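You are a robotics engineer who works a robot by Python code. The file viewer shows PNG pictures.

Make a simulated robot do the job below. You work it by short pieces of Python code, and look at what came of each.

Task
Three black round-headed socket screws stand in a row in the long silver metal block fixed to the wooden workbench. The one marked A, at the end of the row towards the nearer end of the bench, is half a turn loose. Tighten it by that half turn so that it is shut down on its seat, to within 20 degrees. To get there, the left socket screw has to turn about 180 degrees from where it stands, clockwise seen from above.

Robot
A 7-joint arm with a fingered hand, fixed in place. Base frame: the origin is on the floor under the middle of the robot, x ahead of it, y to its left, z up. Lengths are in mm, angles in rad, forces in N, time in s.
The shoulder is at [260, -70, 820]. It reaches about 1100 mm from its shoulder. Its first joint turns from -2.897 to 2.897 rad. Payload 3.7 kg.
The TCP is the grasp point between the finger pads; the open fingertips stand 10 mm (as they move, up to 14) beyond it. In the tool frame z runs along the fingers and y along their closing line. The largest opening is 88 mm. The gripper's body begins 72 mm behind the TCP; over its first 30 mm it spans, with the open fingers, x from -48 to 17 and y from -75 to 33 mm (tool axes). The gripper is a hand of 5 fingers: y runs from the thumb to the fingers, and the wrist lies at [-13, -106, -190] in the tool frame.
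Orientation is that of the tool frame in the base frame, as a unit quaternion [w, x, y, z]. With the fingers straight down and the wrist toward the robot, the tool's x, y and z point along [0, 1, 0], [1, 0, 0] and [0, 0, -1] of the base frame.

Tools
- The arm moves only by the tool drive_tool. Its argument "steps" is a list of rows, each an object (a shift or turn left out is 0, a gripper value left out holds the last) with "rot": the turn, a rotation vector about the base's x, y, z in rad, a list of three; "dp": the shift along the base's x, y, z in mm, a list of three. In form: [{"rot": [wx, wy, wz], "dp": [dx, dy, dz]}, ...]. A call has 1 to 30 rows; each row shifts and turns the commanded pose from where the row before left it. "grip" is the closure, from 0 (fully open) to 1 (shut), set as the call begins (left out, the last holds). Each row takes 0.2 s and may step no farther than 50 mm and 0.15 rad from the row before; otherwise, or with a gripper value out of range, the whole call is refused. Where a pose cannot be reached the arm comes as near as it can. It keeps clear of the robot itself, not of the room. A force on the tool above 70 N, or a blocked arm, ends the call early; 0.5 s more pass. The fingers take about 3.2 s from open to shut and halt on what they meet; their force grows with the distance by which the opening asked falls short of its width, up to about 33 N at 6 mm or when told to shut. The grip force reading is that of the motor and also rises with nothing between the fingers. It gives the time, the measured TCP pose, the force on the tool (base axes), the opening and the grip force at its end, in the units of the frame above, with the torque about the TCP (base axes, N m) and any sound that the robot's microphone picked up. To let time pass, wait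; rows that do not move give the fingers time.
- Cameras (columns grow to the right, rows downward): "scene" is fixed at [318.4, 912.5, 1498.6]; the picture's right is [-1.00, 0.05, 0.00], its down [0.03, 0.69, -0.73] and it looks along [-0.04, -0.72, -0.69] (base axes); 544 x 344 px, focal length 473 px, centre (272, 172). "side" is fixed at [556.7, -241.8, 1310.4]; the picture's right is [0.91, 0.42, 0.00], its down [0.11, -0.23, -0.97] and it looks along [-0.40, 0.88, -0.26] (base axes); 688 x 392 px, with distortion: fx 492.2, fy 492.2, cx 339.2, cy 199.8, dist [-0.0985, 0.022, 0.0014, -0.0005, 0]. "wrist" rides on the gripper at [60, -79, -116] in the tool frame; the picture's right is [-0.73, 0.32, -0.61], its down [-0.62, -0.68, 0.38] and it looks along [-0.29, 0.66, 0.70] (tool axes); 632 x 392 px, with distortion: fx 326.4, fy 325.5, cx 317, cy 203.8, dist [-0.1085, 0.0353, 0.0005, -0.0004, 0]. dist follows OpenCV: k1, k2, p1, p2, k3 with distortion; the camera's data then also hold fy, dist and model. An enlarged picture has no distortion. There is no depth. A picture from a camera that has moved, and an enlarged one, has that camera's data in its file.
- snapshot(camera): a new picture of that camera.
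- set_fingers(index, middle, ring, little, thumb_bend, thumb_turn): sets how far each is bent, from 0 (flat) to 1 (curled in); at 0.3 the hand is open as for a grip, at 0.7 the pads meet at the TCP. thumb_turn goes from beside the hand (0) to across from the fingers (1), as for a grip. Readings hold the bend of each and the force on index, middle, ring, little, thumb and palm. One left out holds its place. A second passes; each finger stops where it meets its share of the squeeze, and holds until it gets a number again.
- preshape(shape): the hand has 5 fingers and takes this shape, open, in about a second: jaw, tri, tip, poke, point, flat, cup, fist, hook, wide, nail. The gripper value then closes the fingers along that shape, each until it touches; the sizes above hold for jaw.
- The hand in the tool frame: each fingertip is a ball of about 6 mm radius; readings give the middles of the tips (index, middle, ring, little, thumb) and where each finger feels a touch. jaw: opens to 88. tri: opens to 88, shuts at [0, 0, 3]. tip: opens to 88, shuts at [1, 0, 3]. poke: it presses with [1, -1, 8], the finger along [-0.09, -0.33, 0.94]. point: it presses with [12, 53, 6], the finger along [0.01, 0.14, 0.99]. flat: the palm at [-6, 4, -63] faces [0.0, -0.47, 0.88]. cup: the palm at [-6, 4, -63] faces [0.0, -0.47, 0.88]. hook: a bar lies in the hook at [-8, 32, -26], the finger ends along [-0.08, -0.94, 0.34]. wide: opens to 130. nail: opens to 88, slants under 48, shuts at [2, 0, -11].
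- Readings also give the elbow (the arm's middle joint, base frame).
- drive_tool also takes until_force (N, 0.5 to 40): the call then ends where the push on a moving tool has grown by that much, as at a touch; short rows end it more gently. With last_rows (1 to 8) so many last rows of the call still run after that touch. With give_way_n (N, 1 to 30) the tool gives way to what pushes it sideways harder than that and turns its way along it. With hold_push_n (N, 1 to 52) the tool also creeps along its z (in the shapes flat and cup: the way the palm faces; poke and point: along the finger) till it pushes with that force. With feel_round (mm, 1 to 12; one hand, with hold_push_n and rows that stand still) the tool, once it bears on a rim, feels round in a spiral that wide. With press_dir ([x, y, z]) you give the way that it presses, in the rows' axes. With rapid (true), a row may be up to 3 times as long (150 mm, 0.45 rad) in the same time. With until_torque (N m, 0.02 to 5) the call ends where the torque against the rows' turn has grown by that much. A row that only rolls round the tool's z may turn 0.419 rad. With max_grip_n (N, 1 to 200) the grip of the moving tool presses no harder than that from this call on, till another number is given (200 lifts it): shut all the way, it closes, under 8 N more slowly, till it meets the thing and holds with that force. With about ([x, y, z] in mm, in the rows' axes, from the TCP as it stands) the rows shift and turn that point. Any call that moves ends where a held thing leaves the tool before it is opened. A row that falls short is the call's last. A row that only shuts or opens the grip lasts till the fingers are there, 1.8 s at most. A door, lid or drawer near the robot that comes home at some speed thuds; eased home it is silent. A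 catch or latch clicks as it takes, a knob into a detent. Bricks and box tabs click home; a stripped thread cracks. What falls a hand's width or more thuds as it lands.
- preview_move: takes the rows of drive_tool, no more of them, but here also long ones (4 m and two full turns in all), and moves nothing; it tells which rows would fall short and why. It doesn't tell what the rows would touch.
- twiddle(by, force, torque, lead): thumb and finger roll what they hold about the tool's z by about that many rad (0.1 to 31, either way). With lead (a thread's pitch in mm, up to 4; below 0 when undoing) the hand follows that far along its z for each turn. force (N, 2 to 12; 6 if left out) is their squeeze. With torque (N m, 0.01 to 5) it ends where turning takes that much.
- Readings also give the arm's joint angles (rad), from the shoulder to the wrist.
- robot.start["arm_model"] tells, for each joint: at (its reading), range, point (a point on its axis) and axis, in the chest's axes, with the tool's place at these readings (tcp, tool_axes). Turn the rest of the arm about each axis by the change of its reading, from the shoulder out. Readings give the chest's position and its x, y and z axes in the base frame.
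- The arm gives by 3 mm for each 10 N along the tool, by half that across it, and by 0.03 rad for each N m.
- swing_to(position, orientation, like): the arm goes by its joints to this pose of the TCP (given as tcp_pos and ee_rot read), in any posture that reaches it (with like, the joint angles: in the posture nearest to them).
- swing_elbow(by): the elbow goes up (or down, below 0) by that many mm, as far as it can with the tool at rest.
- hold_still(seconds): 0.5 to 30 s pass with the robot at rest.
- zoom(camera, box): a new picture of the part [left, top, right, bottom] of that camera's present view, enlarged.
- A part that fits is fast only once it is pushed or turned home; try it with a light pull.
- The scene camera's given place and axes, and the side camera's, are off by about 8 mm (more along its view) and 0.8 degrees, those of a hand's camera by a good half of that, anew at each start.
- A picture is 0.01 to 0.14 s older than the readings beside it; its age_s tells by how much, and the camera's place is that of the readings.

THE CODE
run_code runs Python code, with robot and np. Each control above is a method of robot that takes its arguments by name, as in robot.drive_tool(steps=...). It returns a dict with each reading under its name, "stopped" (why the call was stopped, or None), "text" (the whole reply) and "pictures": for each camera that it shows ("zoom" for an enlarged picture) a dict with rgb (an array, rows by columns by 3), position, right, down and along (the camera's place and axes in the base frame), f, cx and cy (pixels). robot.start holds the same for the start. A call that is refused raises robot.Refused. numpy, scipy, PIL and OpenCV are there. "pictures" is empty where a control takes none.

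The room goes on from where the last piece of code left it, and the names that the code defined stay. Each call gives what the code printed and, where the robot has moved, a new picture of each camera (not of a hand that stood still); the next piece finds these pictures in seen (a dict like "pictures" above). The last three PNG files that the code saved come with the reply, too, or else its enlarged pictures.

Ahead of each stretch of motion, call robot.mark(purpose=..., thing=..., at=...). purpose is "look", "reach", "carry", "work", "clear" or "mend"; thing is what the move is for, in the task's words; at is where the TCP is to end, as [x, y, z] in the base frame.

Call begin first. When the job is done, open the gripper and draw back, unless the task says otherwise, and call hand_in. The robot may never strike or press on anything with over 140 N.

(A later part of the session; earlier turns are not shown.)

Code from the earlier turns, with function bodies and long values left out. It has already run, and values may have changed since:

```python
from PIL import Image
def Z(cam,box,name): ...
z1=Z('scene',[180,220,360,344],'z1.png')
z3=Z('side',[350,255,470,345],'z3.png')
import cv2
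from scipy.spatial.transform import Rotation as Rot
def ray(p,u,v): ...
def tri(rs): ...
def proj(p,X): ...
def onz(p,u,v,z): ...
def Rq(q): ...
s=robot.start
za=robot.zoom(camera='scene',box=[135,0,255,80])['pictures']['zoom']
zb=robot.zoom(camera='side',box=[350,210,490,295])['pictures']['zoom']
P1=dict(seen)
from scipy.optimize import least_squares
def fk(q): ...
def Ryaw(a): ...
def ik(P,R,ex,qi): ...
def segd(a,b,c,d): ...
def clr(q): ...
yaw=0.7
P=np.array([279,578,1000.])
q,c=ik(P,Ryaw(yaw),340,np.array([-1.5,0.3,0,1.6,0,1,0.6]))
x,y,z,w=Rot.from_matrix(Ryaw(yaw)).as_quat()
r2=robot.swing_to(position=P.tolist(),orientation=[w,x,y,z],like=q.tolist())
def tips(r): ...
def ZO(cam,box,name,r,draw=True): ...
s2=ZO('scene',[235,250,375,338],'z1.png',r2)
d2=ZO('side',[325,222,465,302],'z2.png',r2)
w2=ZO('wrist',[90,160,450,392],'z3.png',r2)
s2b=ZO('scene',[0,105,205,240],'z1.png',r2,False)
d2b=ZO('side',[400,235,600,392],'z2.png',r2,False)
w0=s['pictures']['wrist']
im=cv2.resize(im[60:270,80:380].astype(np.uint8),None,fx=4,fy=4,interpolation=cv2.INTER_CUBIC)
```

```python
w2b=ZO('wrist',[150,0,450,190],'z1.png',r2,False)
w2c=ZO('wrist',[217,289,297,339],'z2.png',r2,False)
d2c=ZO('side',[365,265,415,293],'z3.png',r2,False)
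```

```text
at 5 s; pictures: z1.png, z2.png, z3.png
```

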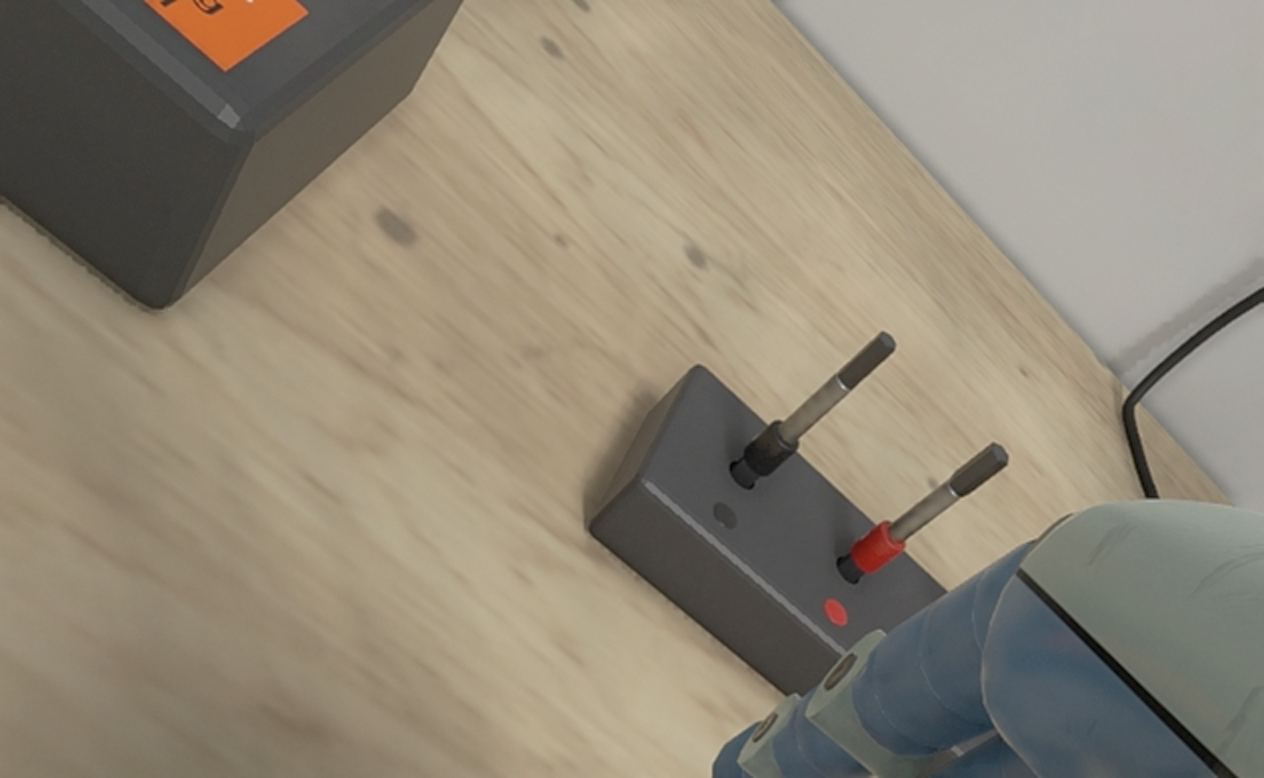

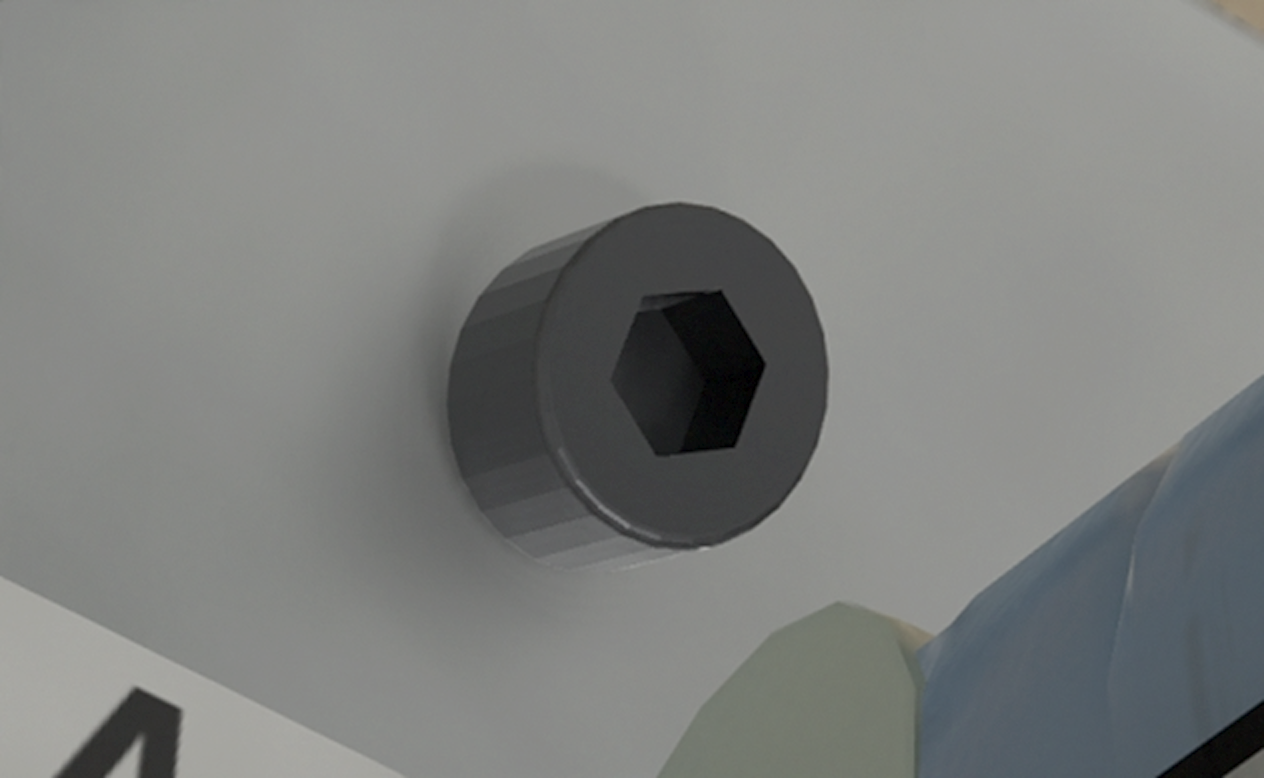

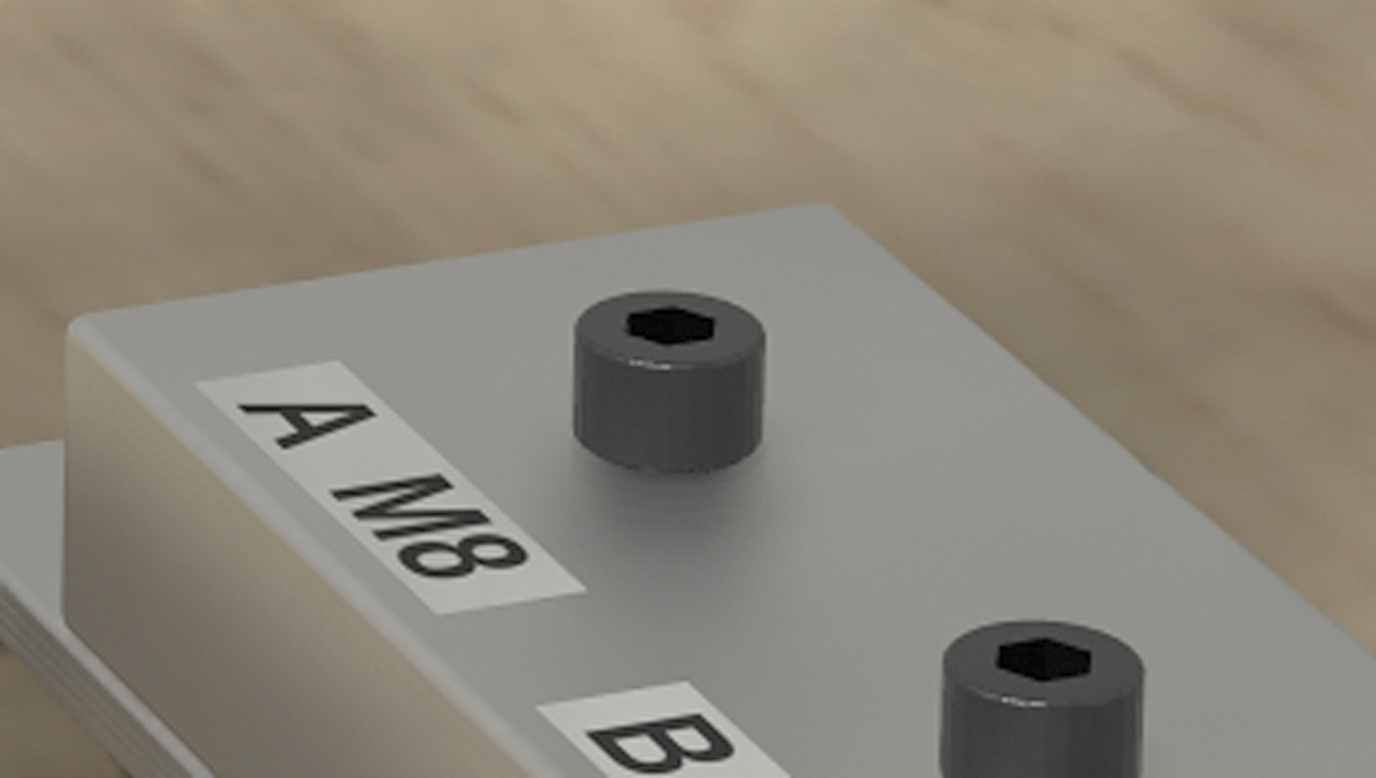

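```python
obs=[] # (name, cam, pic, u, v, sigma px)
def add(cam,p,sc,sig,**k):
    for n,(u,v) in k.items(): obs.append((n,cam,p,u/sc,v/sc,sig/sc))
add('scene',s2,2,2,A=(450.5,427),B=(213.5,241),fAn=(731,628),cAn=(715,465),pAn=(847,645))
add('scene',z1,1,1,C=(172.5,101),fCn=(133.5,68),fCf=(90,103.5),cCn=(168,50),cCf=(89,116),cAf=(352,334))
add('side',d2,2,2,A=(629,528),B=(760,645),C=(909,741),cAn=(419,526),cAf=(685,486),pAn=(358,578),lab=(995,134))
add('side',z3,1,1,fCn=(400.5,332),fCf=(475,317),cCn=(351,271),cCf=(486,247))
add('wrist',w2,2,2,A=(613,491),C=(1037,713),cAn=(345,581),cAf=(502,281),pAn=(132,521),fAn=(270,477),cCf=(1094,637))
add('wrist',w2b,2,2.5,lab=(225,71),red=(836,612),blk=(725,516),b5=(887,340),b6=(999,453),k5=(395,226))
add('side',d2b,2,2,red=(618,190),blk=(560,156),b5=(606,29),b6=(668,60),k5=(488,115),m4=(835,753),s1=(531,612),s2=(581,657),s3=(803,601),s4=(751,560),bs=(504,767))
add('scene',s2b,2,2,m4=(613,350),m6=(512,269),m8=(418,193),s1=(845,401),s2=(801,367),s3=(614,486),s4=(655,521),bs=(876,443),pen=(184,531),k1=(625,168),k2=(871,352),k3=(166,270),s5=(246,171))
for n,(u,v) in dict(m4=(507,406),m6=(708,416),m8=(872,423),s1=(204,541),s2=(308,541),s3=(265,258),s4=(168,251),bs=(229,661),pen=(597,138),k1=(881,705),k2=(415,768),k3=(926,327),s5=(965,336)).items():
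    obs.append((n,'wrist',w0,80+u/4,60+v/4,0.7))
# fingertips (visual ball centres), with an unknown small tool-frame offset
tobs=[(0,r2,'scene',s2,277/2,520/2,4),(4,r2,'scene',s2,742/2,130/2,4),(0,r2,'side',d2,870/2,185/2,3),(4,r2,'side',d2,381/2,228/2,3),
      (0,r2,'wrist',w2,843/2,98/2,3),(4,r2,'wrist',w2,582/2,718/2,6),(4,s,'scene',za,402,277,4),(4,s,'side',zb,117,214,4)]
def cor(p,cam,c):
    q=dict(p);B=np.array([p['right'],p['down'],p['along']]).T
    B2=B@Rot.from_rotvec(c[cam][3:]).as_matrix()
    q['position']=p['position']+B@c[cam][:3];q['right'],q['down'],q['along']=B2.T
    return q
cams=['scene','side','wrist']
def BA(verbose=True):
    names=sorted({o[0] for o in obs})
    X0=[tri([ray(o[2],o[3],o[4]) for o in obs if o[0]==n])[0] for n in names]
    def un(x):
        return {k:x[6*i:6*i+6] for i,k in enumerate(cams)},{0:x[18:21],4:x[21:24]},dict(zip(names,x[24:].reshape(-1,3)))
    def f(x):
        c,off,X=un(x);res=[]
        for n,cam,p,u,v,sg in obs: res+=list((proj(cor(p,cam,c),X[n])-[u,v])/sg)
        for i,r,cam,p,u,v,sg in tobs:
            W=np.array(r['tcp_pos'])+Rq(r['ee_rot'])@(np.array(r['fingertips'][i])+off[i])
            res+=list((proj(cor(p,cam,c),W)-[u,v])/sg)
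        for k in cams:
            m=0.6 if k=='wrist' else 1
            res+=list(c[k][:3]/(np.array([7,7,10])*m))+list(c[k][3:]/(0.012*m))
        res+=list(off[0]/1.5)+list(off[4]/1.5)
        for g in (['cAn','cAf','cCn','cCf'],['k1','k2','k3','k5'],['m4','m6','m8'],['s1','s2','s3','s4','s5'],['fAn','fCn','fCf']):
            zz=np.array([X[n][2] for n in g]);res+=list((zz-zz.mean())/0.5)
        return np.array(res)
    o=least_squares(f,np.r_[np.zeros(24),np.ravel(X0)],x_scale='jac',loss='soft_l1')
    c,off,X=un(o.x)
    cov=np.linalg.inv(o.jac.T@o.jac);i=24+3*names.index('A')
    print('cost',o.cost,'A',X['A'],'sd',np.sqrt(np.diag(cov))[i:i+3]);print(c,off)
    if verbose:
        for n in names: print(n,X[n])
        print(o.fun[:2*(len(obs)+len(tobs))].round(1))
    return c,off,X
CC,off,X=BA()
```

```text
cost 13.726874057538161 A [285.957 562.582 936.868] sd [1.394 1.379 1.349]
{'scene': array([-9.26 , -7.89 , 22.164, -0.   , -0.005, -0.002]), 'side': array([-0.241,  3.714, -2.765,  0.001, -0.003, -0.   ]), 'wrist': array([ 1.389,  2.75 ,  7.925, -0.   ,  0.009,  0.004])} {0: array([ 1.143,  1.363, -0.541]), 4: array([ 0.2  , -0.795,  0.193])}
A [285.957 562.582 936.868]
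B [324.86  523.494 936.395]
C [363.582 485.158 942.239]
b5 [436.978 721.752 978.273]
b6 [465.651 693.801 978.065]
blk [424.123 708.159 923.63 ]
bs [476.374 315.517 903.743]
cAf [282.136 607.297 927.615]
cAn [241.122 565.967 927.681]
cCf [408.288 481.899 927.705]
cCn [367.325 440.919 928.062]
fAn [239.393 586.315 909.429]
fCf [410.313 460.466 909.343]
fCn [387.849 437.701 909.471]
k1 [590.035 158.006 898.441]
k2 [483.663 265.317 898.401]
k3 [748.43  209.13  898.373]
k5 [375.153 808.719 898.215]
lab [300.331 774.702 953.204]
m4 [557.749 304.727 940.452]
m6 [600.146 262.03  940.218]
m8 [642.423 219.604 940.247]
pAn [219.456 587.097 903.725]
pen [698.464 343.855 902.248]
red [452.081 679.936 924.163]
s1 [478.479 332.91  941.75 ]
s2 [494.027 317.293 941.813]
s3 [545.237 368.805 942.135]
s4 [530.119 383.781 942.084]
s5 [705.762 206.807 941.896]
[ 0.4  0.7  0.2 -0.1  0.4  0.2 -0.2 -0.3 -0.5 -0.3  0.5 -0.3  0.1  0.
  0.5 -0.2  0.7  0.1 -0.6 -0.3 -0.7  0.1  0.2 -0.2  0.2  0.   0.1  0.2
  0.2 -0.1 -0.8 -0.2 -0.1  0.1 -0.   0.   0.1  0.1  0.3 -0.1  0.4  0.4
 -0.1 -0.3  0.6  0.7  0.1 -0.3 -0.4 -0.1  0.1 -0.1 -0.4 -0.3  0.4  0.2
 -0.6  0.1  0.  -0.  -0.   0.  -0.1  0.1 -0.   0.   0.1 -0.1  0.3 -0.
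  0.  -0.   0.1 -0.1  0.  -0.  -0.1  0.1 -0.3 -0.4  0.2  0.2  0.2 -0.2
 -0.2 -0.1  0.  -0.1 -0.3  0.2 -0.9  0.2  0.2  0.   0.1 -0.2  0.  -0.2
 -0.5 -0.7  0.4  0.2 -0.1  0.6 -0.3  0.2 -1.  -0.1 -0.3 -0.3  0.   0.6
  0.1  0.2  0.   0.1  0.2  0.2 -0.3  0.  -0.1 -0.3 -0.1 -0.2 -0.5  0.4
  0.6 -0.6  0.2  0.6 -0.   0.1 -0.1 -0.3 -0.5  0.3  0.4  0.1  0.2 -0.
  0.1  0.   0.4 -0.4 -0.  -0.2 -0.5  0.1 -0.   0.1 -0.   0.8 -0.1  0.5
 -0.3 -0.5 -0.1 -0.5 -0.2 -0.7]
at 5 s; pictures: none, as the robot has not moved
```

```python
def ease(d,n,rot=None):
    u=np.linspace(0,1,n+1);w=np.diff(u*u*(3-2*u))
    return [dict(dp=(np.array(d)*k).tolist(),**({'rot':(np.array(rot)*k).tolist()} if rot is not None else {})) for k in w]
Rt=Ryaw(yaw)
P=np.r_[X['A'][:2],957]-0.5*Rt[:,0]
robot.mark(purpose='reach',thing='socket screw A',at=P.tolist())
r3=robot.drive_tool(steps=ease(P-np.array(r2['tcp_pos']),10),grip=0.68)
print(r3['text'])
def ZC(cam,box,name,r,draw=True):
    p=robot.zoom(camera=cam,box=box)['pictures']['zoom'];pc=cor(p,cam,CC)
    im=cv2.resize(p['rgb'],None,fx=2,fy=2,interpolation=cv2.INTER_CUBIC)
    im=(255*(im/255.)**0.7).astype(np.uint8)
    if draw:
      for W in tips(r):
        uv=proj(pc,W)*2;rad=12*p['f']/((W-pc['position'])@pc['along'])
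        cv2.circle(im,tuple(int(round(a)) for a in uv),int(rad),(255,0,0),1);print(name,uv,rad)
      uv=proj(pc,X['A'])*2;cv2.circle(im,tuple(int(round(a)) for a in uv),2,(0,255,0),1);print('A',uv)
    Image.fromarray(im).save(name);return p
s3=ZC('scene',[245,265,345,328],'z1.png',r3)
d3=ZC('side',[340,240,440,297],'z2.png',r3)
w3=ZC('wrist',[190,200,410,336],'z3.png',r3)
```

```text
clock: 7.9
tcp_pos: [287.6, 561.3, 960.5]
ee_rot: [0.001, 0.421, 0.907, 0.001]
force: [-0.1, 0.5, -0.1]
ft_torque: [0.03, 0.0, 0.0]
grip_width: 27.0
gripper_force: 0.0
shape: tip
bend: [0.56, 0.93, 0.95, 0.96, 0.58, 1.0]
finger forces: [0.0, 0.0, 0.0, 0.0, 0.1, 0.0]
fingertips: [[0.5, 19.4, 4.0], [-8.0, -3.0, -39.8], [-20.4, -5.6, -46.6], [-32.0, -6.7, -51.8], [0.1, -20.8, 1.6]]
joint angles: [-0.962, 0.347, 0.888, 1.696, -0.977, 1.091, 1.501]
elbow: [339.5, 98.4, 1251.1]
joints allow a turn about the tool's z of: [1.745, -3.316]
chest position: [259.9, 0.7, 818.8]
chest axes: [[1.0, 0.0, -0.0008], [0.0, 1.0, -0.0006], [0.0008, 0.0006, 1.0]]
z1.png [396.631 439.7  ] 51.71846419185913
z1.png [638.309 223.444] 50.17289893901442
A [523.085 435.088]
z2.png [819.334 354.553] 43.60031340082186
z2.png [545.017 370.047] 44.14292574425464
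A [676.37  498.301]
z3.png [715.82  184.249] 69.02142938726074
z3.png [561.074 595.127] 84.02001448131445
A [492.803 416.525]
at 8 s; pictures: scene, wrist, side, z1.png, z2.png, z3.png
```

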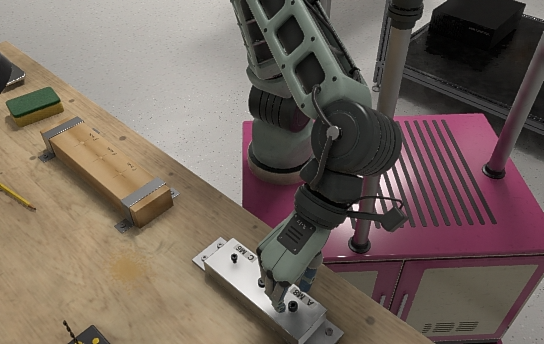

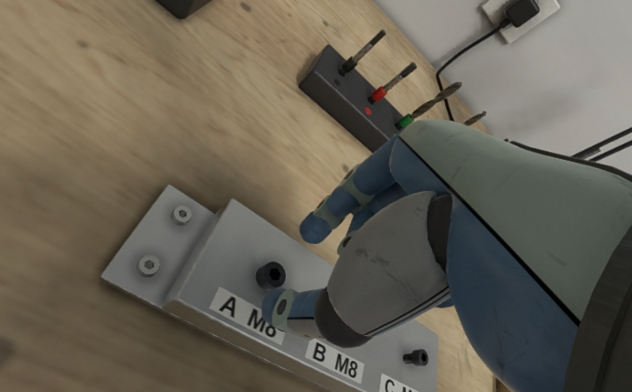

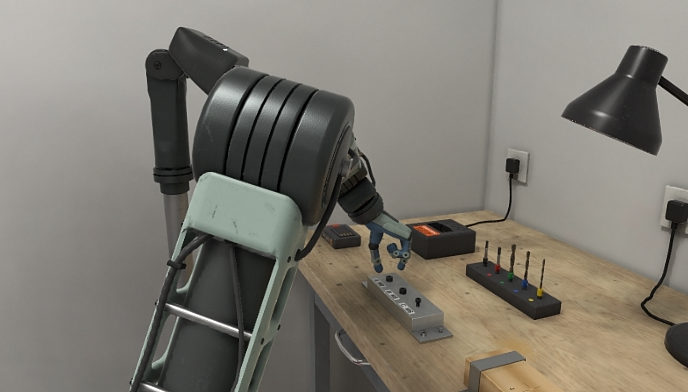

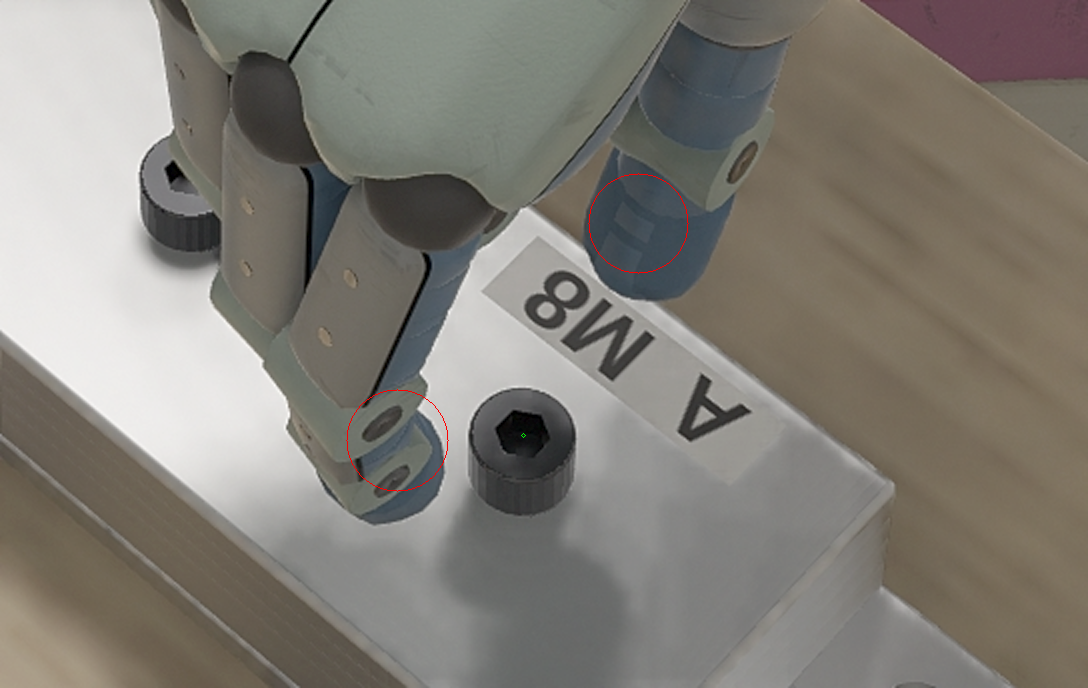

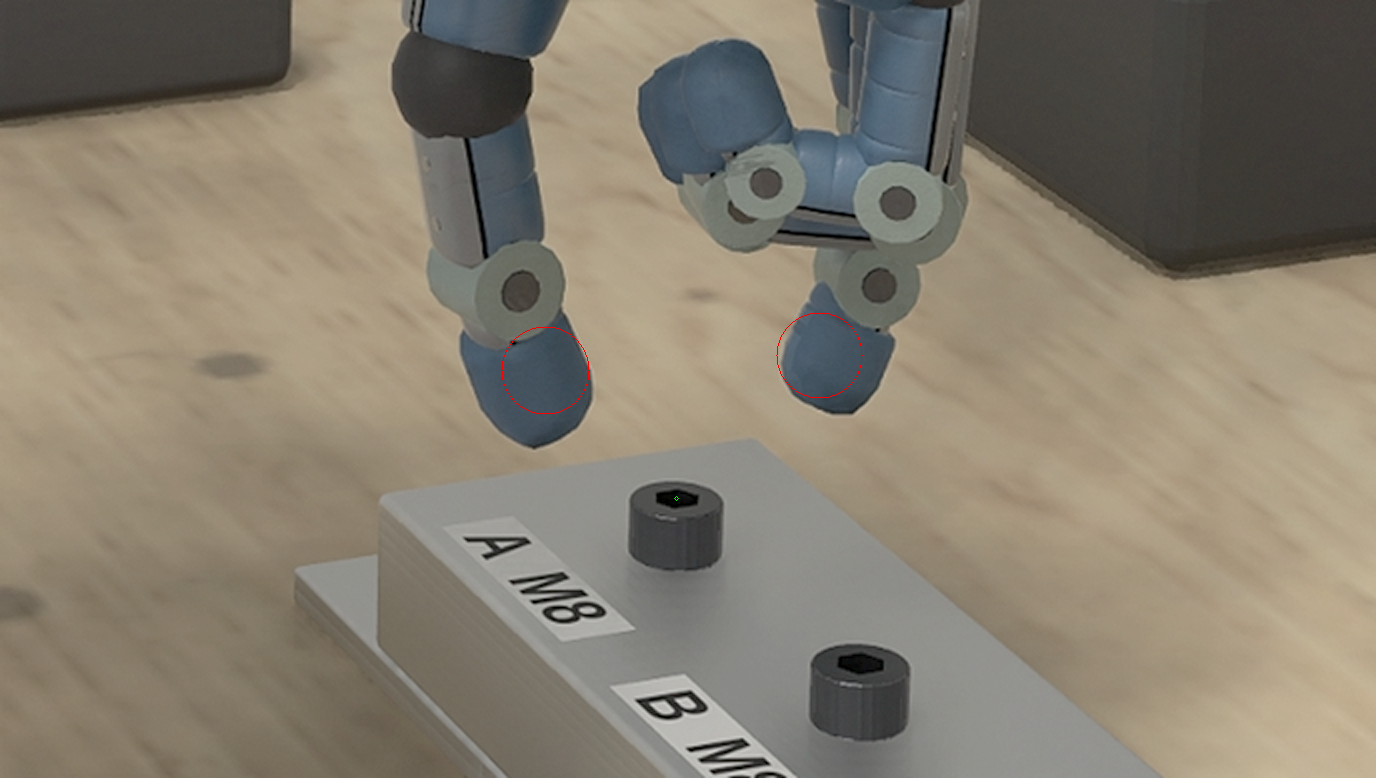

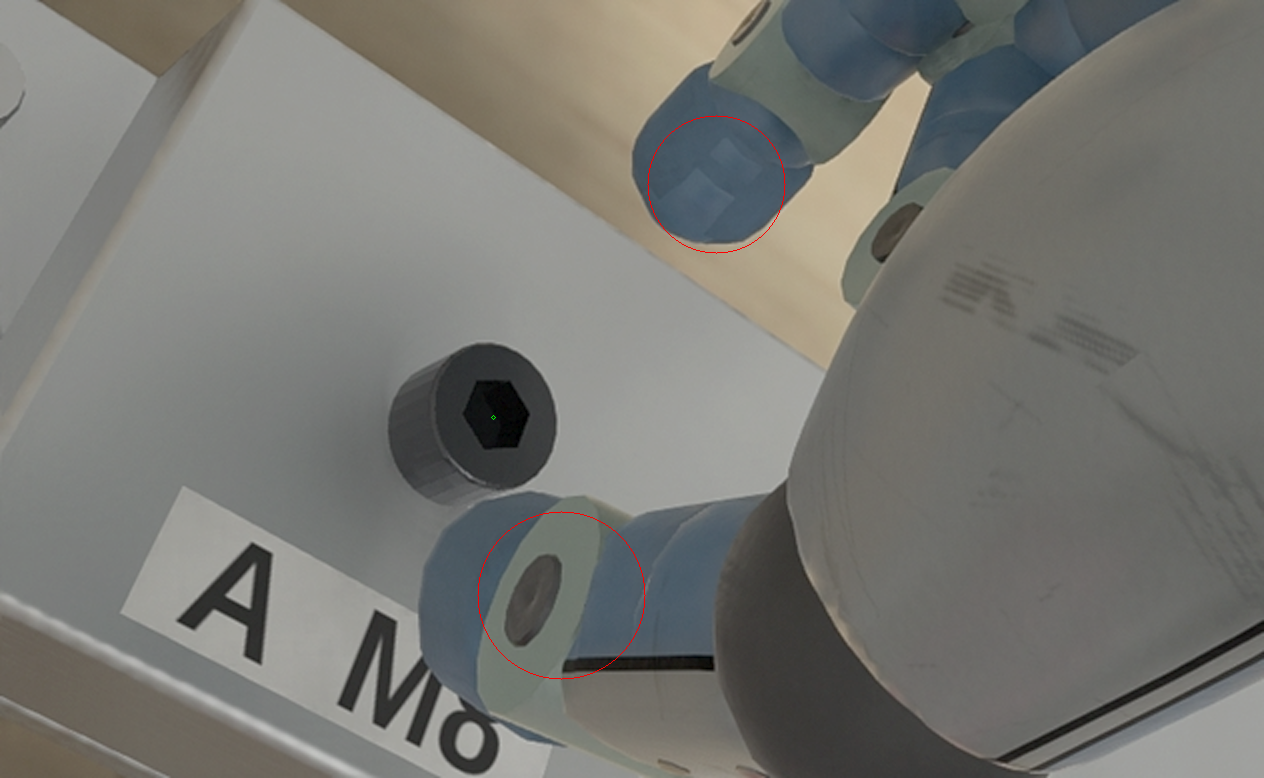

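```python
def totool(r,cam,p,u,v,axis,val):
    o,dd=ray(cor(p,cam,CC),u/2,v/2);R=Rq(r['ee_rot']);o=R.T@(o-np.array(r['tcp_pos']));dd=R.T@dd
    return o+dd*(val-o[axis])/dd[axis]
add('wrist',w3,2,2,A=(496,414))
add('wrist',seen['wrist'],1,0.7,fAn=(149.5,264.5),C=(421,357),pAn=(101,277),cAf=(232,198))
CC,off,X=BA(False)
print('thumb patches',totool(r3,'scene',s3,634,221,1,-16),totool(r3,'scene',s3,622,256,1,-14.8))
print('index patches',totool(r3,'wrist',w3,733,163,1,14.5),totool(r3,'wrist',w3,700,197,1,13.4))
for n,uv in dict(th_in=(592,390),th_bot=(535,447),ix_in=(782,368),ix_bot=(845,414)).items(): print(n,totool(r3,'side',d3,*uv,0,0.3))
# joint caps on either side of the thumb
R3=Rq(r3['ee_rot']);T3=np.array(r3['tcp_pos'])
W,e=tri([ray(cor(s3,'scene',CC),744/2,162/2),ray(cor(w3,'wrist',CC),533/2,600/2)]);print('thumb cap +x',R3.T@(W-T3),e)
for xx in (-6,-7,-8,-9): print(totool(r3,'side',d3,520,290,0,xx),totool(r3,'scene',s3,744,162,0,-xx),totool(r3,'wrist',w3,533,600,0,-xx))
W,e=tri([ray(cor(s3,'scene',CC),391/2,481/2),ray(cor(w3,'wrist',CC),751/2,20/2)]);print('index cap +x',R3.T@(W-T3),e)
for xx in (-5,-6,-7,-8): print(totool(r3,'side',d3,879,285,0,xx))
print('A in tool',R3.T@(X['A']-T3))
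def hexang(cam,p,pts,z):
    W=np.array([onz(cor(p,cam,CC),u/2,v/2,z) for u,v in pts]);c=W.mean(0);a=np.arctan2(*(W-c)[:,1::-1].T)
    return np.degrees(np.angle(np.exp(6j*a).sum())/6),c,np.linalg.norm(W-c,axis=1)
print(hexang('wrist',w2c,[(643,297),(722,290),(766,365),(735,447),(657,457),(611,380)],X['A'][2]))
s3c=ZC('scene',[263,287,323,325],'z1.png',r3,False)
d3c=ZC('side',[365,265,415,293],'z2.png',r3,False)
ref_side=np.mean([robot.zoom(camera='side',box=[365,265,415,293])['pictures']['zoom']['rgb'].astype(float) for i in range(2)]+[d3c['rgb'],d2c['rgb']],axis=0)
```

```text
cost 17.86470704519862 A [285.961 562.637 937.083] sd [1.394 1.379 1.352]
{'scene': array([-7.532, -7.159, 22.343,  0.001, -0.008, -0.001]), 'side': array([-0.43 ,  4.002, -3.201,  0.002, -0.003, -0.002]), 'wrist': array([0.798, 3.226, 7.616, 0.003, 0.012, 0.003])} {0: array([ 1.329,  1.272, -0.664]), 4: array([ 0.252, -0.9  ,  0.215])}
thumb patches [  3.651 -16.     -7.842] [  3.245 -14.8    -1.277]
index patches [ 4.365 14.5   -5.213] [ 3.643 13.4   -0.488]
th_in [  0.3   -13.957   5.262]
th_bot [  0.3   -22.042  12.705]
ix_in [ 0.3   13.769  5.105]
ix_bot [ 0.3   23.32  12.973]
thumb cap +x [  8.692 -29.036 -12.257] [np.float64(0.038661088802165414), np.float64(0.038661088802143244)]
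[ -6.    -26.96  -13.141] [  6.    -32.341  -6.011] [  6.    -26.367  -6.515]
[ -7.    -27.325 -13.566] [  7.    -31.098  -8.368] [  7.    -27.345  -8.615]
[ -8.    -27.689 -13.991] [  8.    -29.855 -10.725] [  8.    -28.324 -10.715]
[ -9.    -28.054 -14.416] [  9.    -28.611 -13.082] [  9.    -29.302 -12.814]
index cap +x [ 8.279 27.545 -5.846] [np.float64(0.08704697599772762), np.float64(0.08704697599776756)]
[-5.    25.438 -7.887]
[-6.    25.007 -8.318]
[-7.    24.576 -8.749]
[-8.    24.145 -9.18 ]
A in tool [ 2.102 -0.451 23.414]
(np.float64(-15.039798581469324), array([285.801, 562.418, 937.083]), array([3.435, 3.439, 3.412, 3.394, 3.436, 3.416]))
at 8 s; pictures: z1.png, z2.png
```

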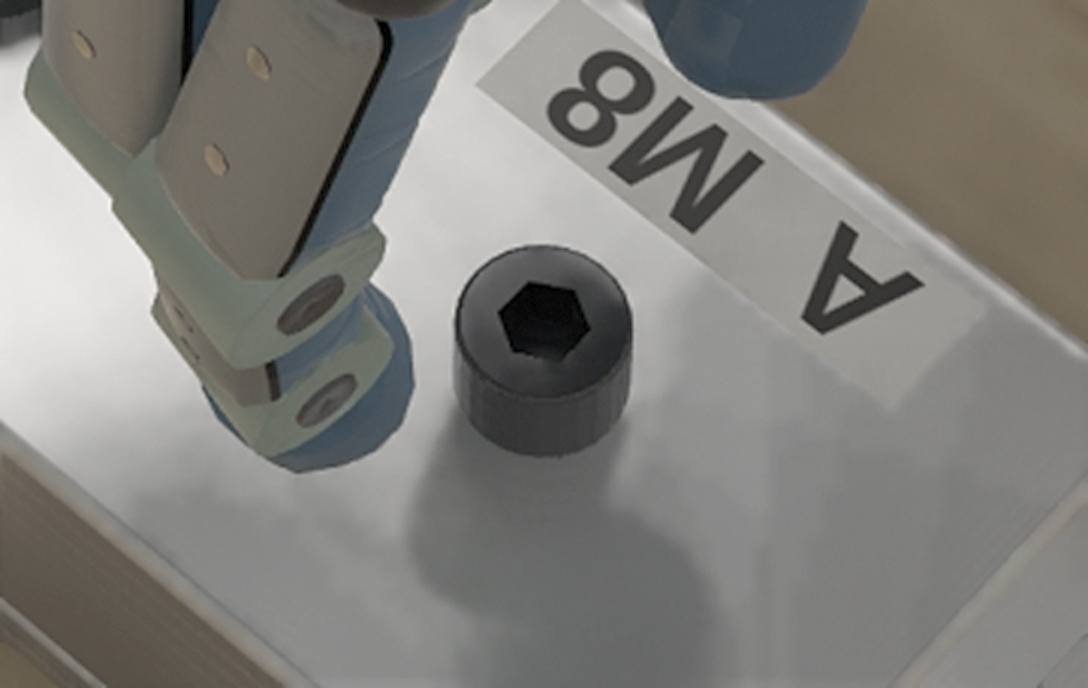

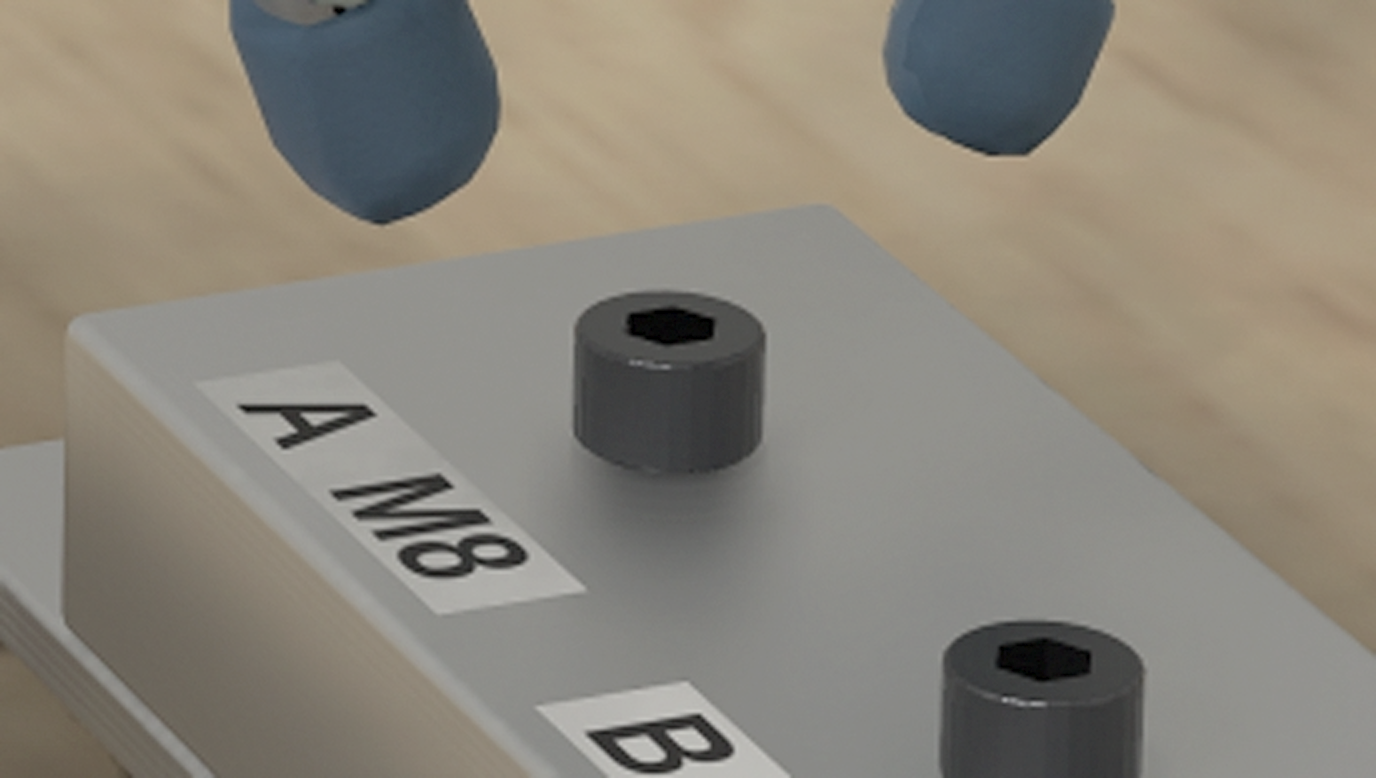

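```python
P=np.r_[X['A'][:2],939.5]-0.9*Rt[:,0]+0.3*Rt[:,1]
robot.mark(purpose='reach',thing='socket screw A',at=P.tolist())
dxy=(P-T3)[:2]
dz=[3,4.5,4.5,3,2,1,0.8,0.7,0.6,0.6,0.6,0.6,0.6]
wx=[.3,.4,.3]+[0]*10
r4=robot.drive_tool(steps=[{'dp':[dxy[0]*k,dxy[1]*k,-a]} for a,k in zip(dz,wx)],until_force=1.5)
print(r4['text'])
print('A in tool',Rq(r4['ee_rot']).T@(X['A']-np.array(r4['tcp_pos'])))
s4=ZC('scene',[263,287,323,325],'z1.png',r4)
d4=ZC('side',[365,265,415,293],'z2.png',r4)
w4=ZC('wrist',[220,205,390,311],'z3.png',r4)
```

```text
clock: 10.5
tcp_pos: [284.6, 562.6, 941.2]
ee_rot: [0.001, 0.421, 0.907, 0.001]
force: [-0.3, -0.8, 0.9]
ft_torque: [-0.02, 0.0, 0.0]
grip_width: 27.0
gripper_force: 0.1
shape: tip
bend: [0.56, 0.93, 0.95, 0.96, 0.57, 1.0]
finger forces: [0.4, 0.1, 0.0, 0.0, 0.0, 0.0]
fingertips: [[0.5, 19.4, 4.0], [-8.0, -3.0, -39.8], [-20.4, -5.6, -46.6], [-32.0, -6.7, -51.8], [0.1, -20.8, 1.6]]
touch: [[2.3, 21.9, 10.0], -, -, -, -]
joint angles: [-0.977, 0.363, 0.873, 1.726, -1.005, 1.068, 1.543]
elbow: [340.9, 108.5, 1248.3]
joints allow a turn about the tool's z of: [1.92, -3.491]
chest position: [259.9, 0.7, 818.8]
chest axes: [[1.0, 0.0, -0.0008], [0.0, 1.0, -0.0006], [0.0008, 0.0006, 1.0]]
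stopped in row 11: the force on the tool changed by as much as was asked; the commanded pose now lies on the row's line, as far along as the tool got
A in tool [-0.846  1.052  4.121]
z1.png [373.903 490.273] 84.36238981155527
z1.png [767.759 132.896] 81.89652858819694
A [544.773 322.973]
z2.png [914.566 286.984] 87.66280233175861
z2.png [362.483 320.069] 88.74411257984472
A [669.962 325.23 ]
z3.png [718.333 202.691] 89.45247556481883
z3.png [522.558 734.056] 108.97320767221277
A [640.704 435.234]
at 10 s; pictures: scene, wrist, side, z1.png, z2.png, z3.png
```

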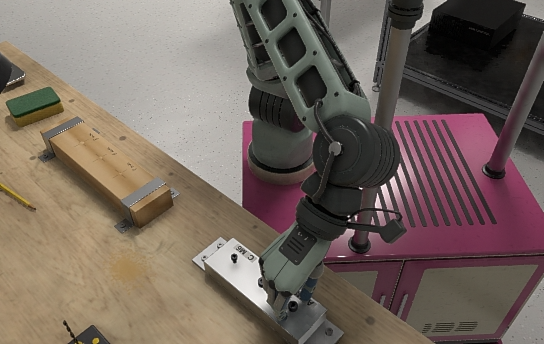

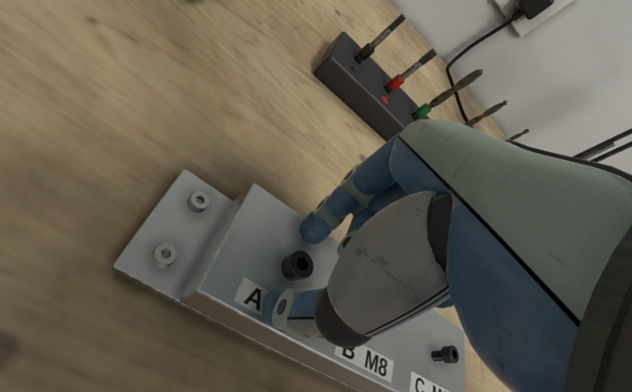

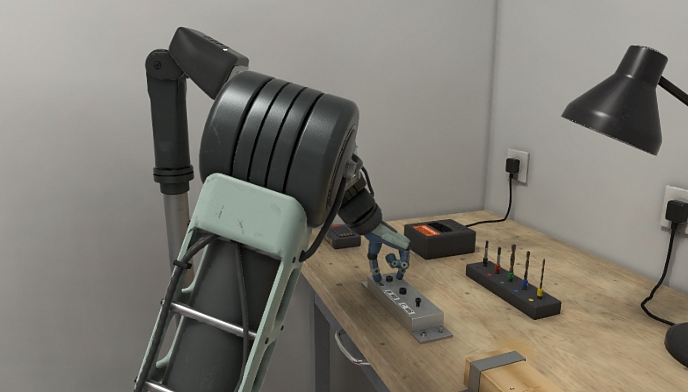

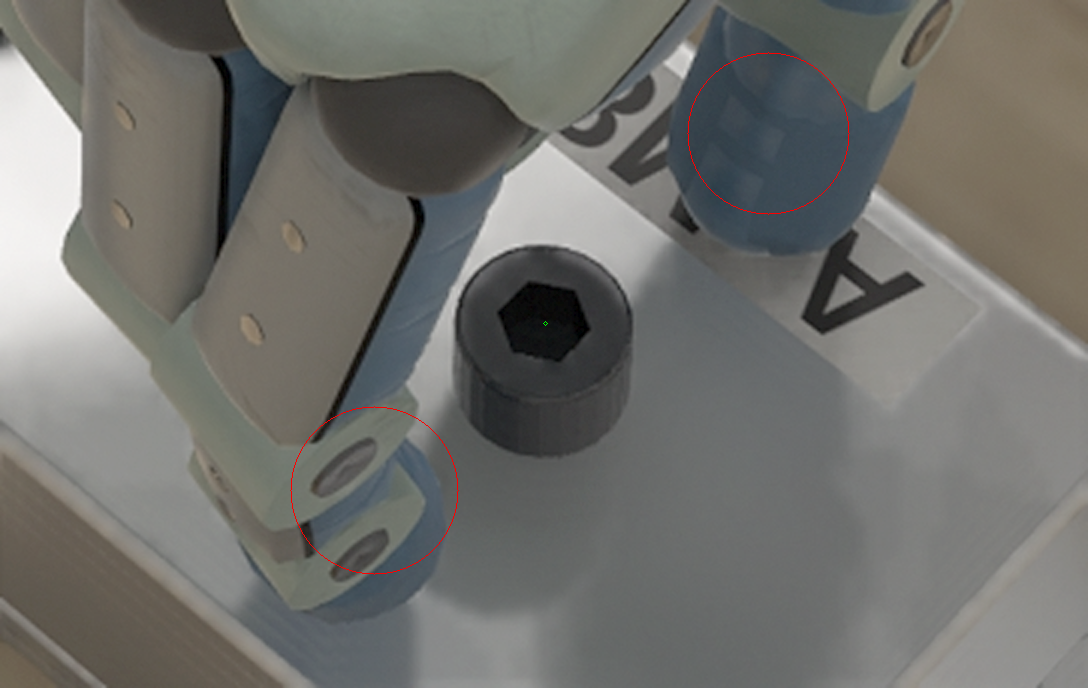

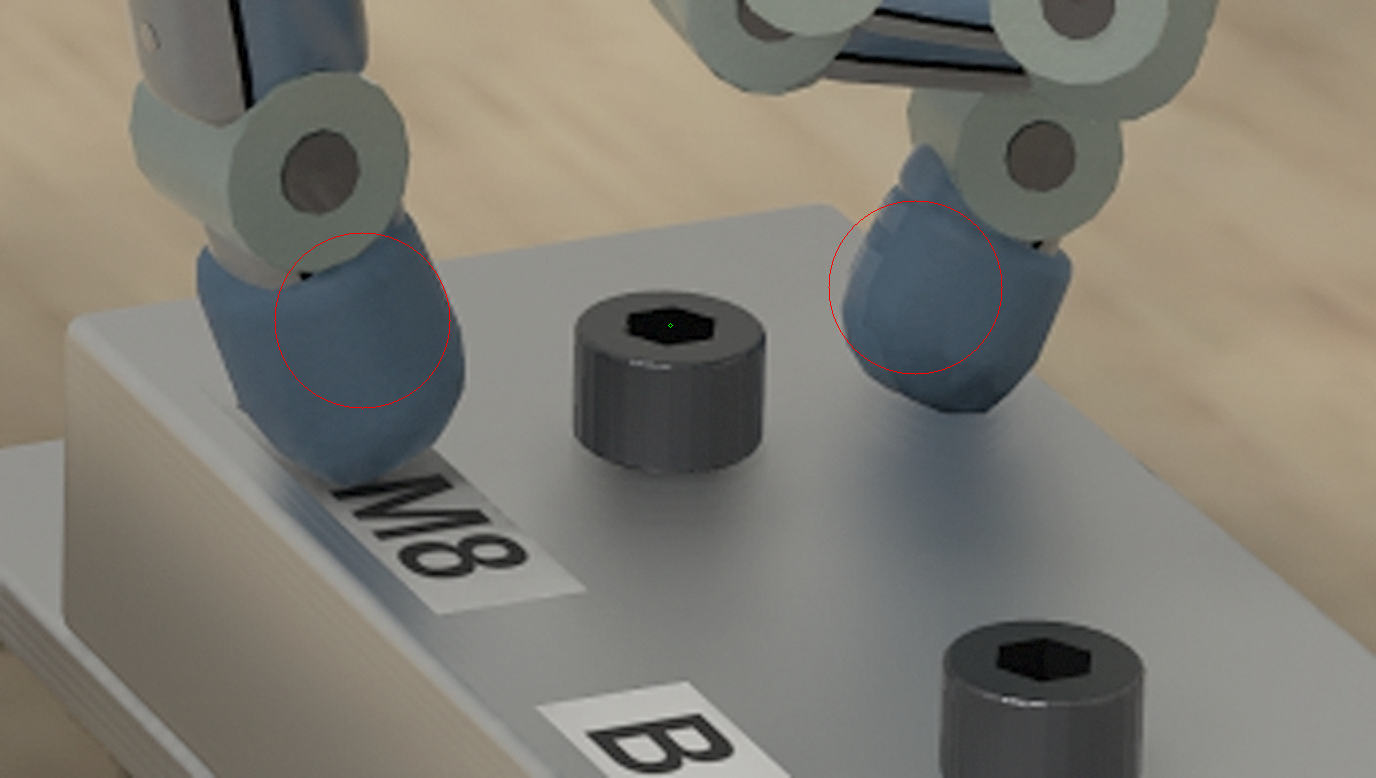

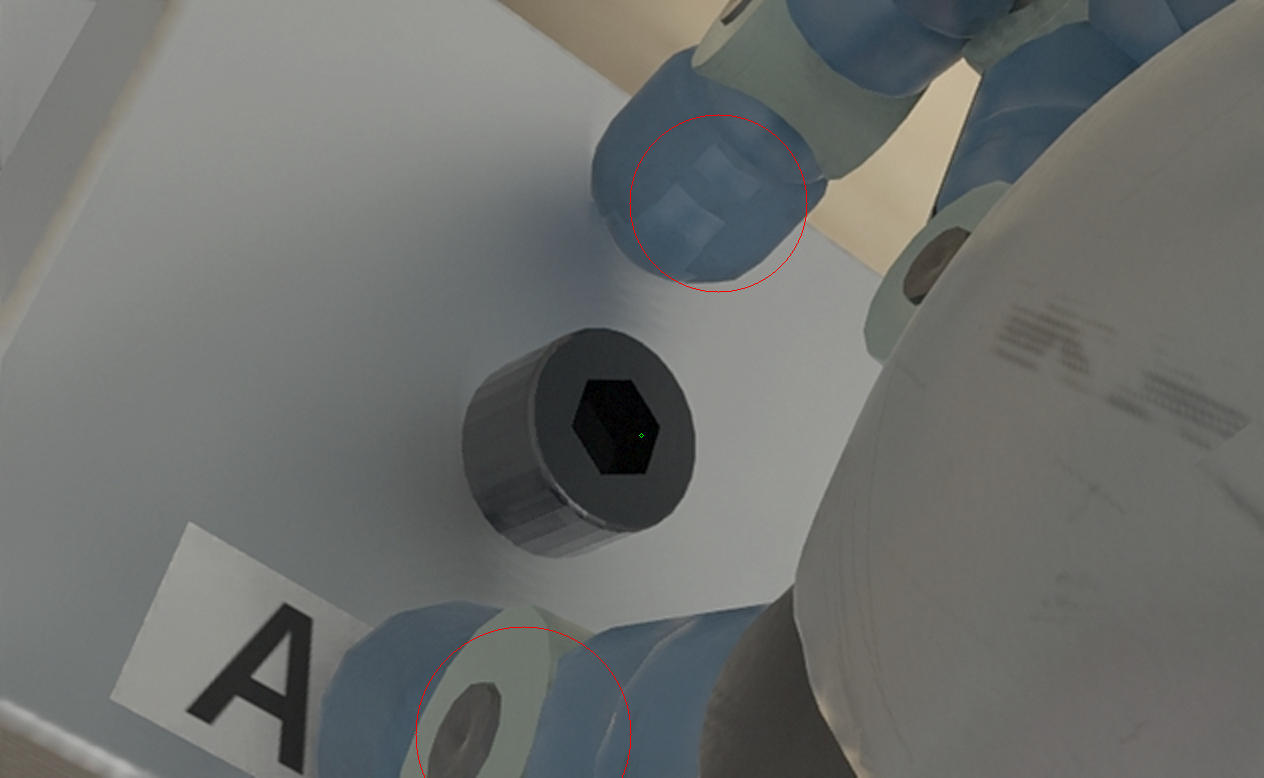

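```python
for zz in (2,3,4,5): print(totool(r4,'wrist',w4,616,427,2,zz))
R4=Rq(r4['ee_rot']);T4=np.array(r4['tcp_pos'])
print('thumb cap',totool(r4,'side',d4,321,171,2,-13.8),totool(r3,'side',d3,520,290,2,-13.8))
print('thumb cap',totool(r4,'scene',s4,928,30,2,-12.26),totool(r3,'scene',s3,744,162,2,-12.26))
print('index cap',totool(r4,'scene',s4,360,556,2,-5.85),totool(r3,'scene',s3,391,481,2,-5.85))
print(hexang('wrist',w4,[(587,380),(631,380),(660,427),(646,474),(602,474),(572,427)],X['A'][2]))
```

```text
[ 1.972 -0.95   2.   ]
[ 1.489 -0.287  3.   ]
[1.006 0.375 4.   ]
[0.523 1.038 5.   ]
thumb cap [ -9.386 -27.466 -13.8  ] [ -7.55  -27.525 -13.8  ]
thumb cap [  7.686 -28.656 -12.26 ] [  8.651 -29.045 -12.26 ]
index cap [ 7.529 27.615 -5.85 ] [ 8.186 27.531 -5.85 ]
(np.float64(-14.340653929156648), array([284.397, 563.623, 937.083]), array([3.416, 3.42 , 3.397, 3.429, 3.357, 3.398]))
at 10 s; pictures: none, as the robot has not moved
```

```python
robot.mark(purpose='work',thing='socket screw A',at=[284.6,562.6,940.6])
r5=robot.twiddle(by=3.3,force=8,lead=1.25)
print(r5['text'])
s5=ZC('scene',[263,287,323,325],'z1.png',r5)
d5=ZC('side',[365,265,415,293],'z2.png',r5)
w5=ZC('wrist',[220,205,390,311],'z3.png',r5)
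```

```text
clock: 18.0
tcp_pos: [285.7, 562.2, 940.6]
ee_rot: [0.001, 0.421, 0.907, 0.002]
force: [-0.3, 0.0, 2.2]
mean force: [1.35, 0.43, 1.17]
ft_torque: [0.02, 0.0, 0.02]
grip_width: 13.7
gripper_force: 0.1
shape: tip
bend: [0.63, 0.96, 0.97, 0.98, 0.61, 1.0]
finger forces: [1.8, 0.1, 0.0, 0.1, 0.0, 0.1]
fingertips: [[0.4, 11.8, 3.9], [-7.2, -2.3, -43.5], [-21.0, -6.0, -48.8], [-30.8, -6.1, -53.7], [1.8, -15.4, 2.7]]
touch: [[4.0, 14.1, 10.7], -, -, -, -]
joint angles: [-0.976, 0.361, 0.873, 1.728, -1.004, 1.066, 1.543]
elbow: [336.6, 105.2, 1247.7]
chest position: [260.0, 0.5, 818.8]
chest axes: [[1.0, -0.0001, -0.0007], [0.0001, 1.0, -0.0006], [0.0007, 0.0006, 1.0]]
fingers rolled: 4.032
strokes: 2
z1.png [433.944 423.374] 83.76059986858131
z1.png [715.912 200.576] 82.17482262280845
A [544.773 322.973]
z2.png [824.507 310.858] 87.92083737504399
z2.png [441.954 330.253] 88.49067855346027
A [669.962 325.23 ]
z3.png [669.759 291.07 ] 92.30961404669182
z3.png [506.876 637.455] 105.6232023900006
A [615.83 432.21]
at 18 s; pictures: scene, wrist, side, z1.png, z2.png, z3.png
```

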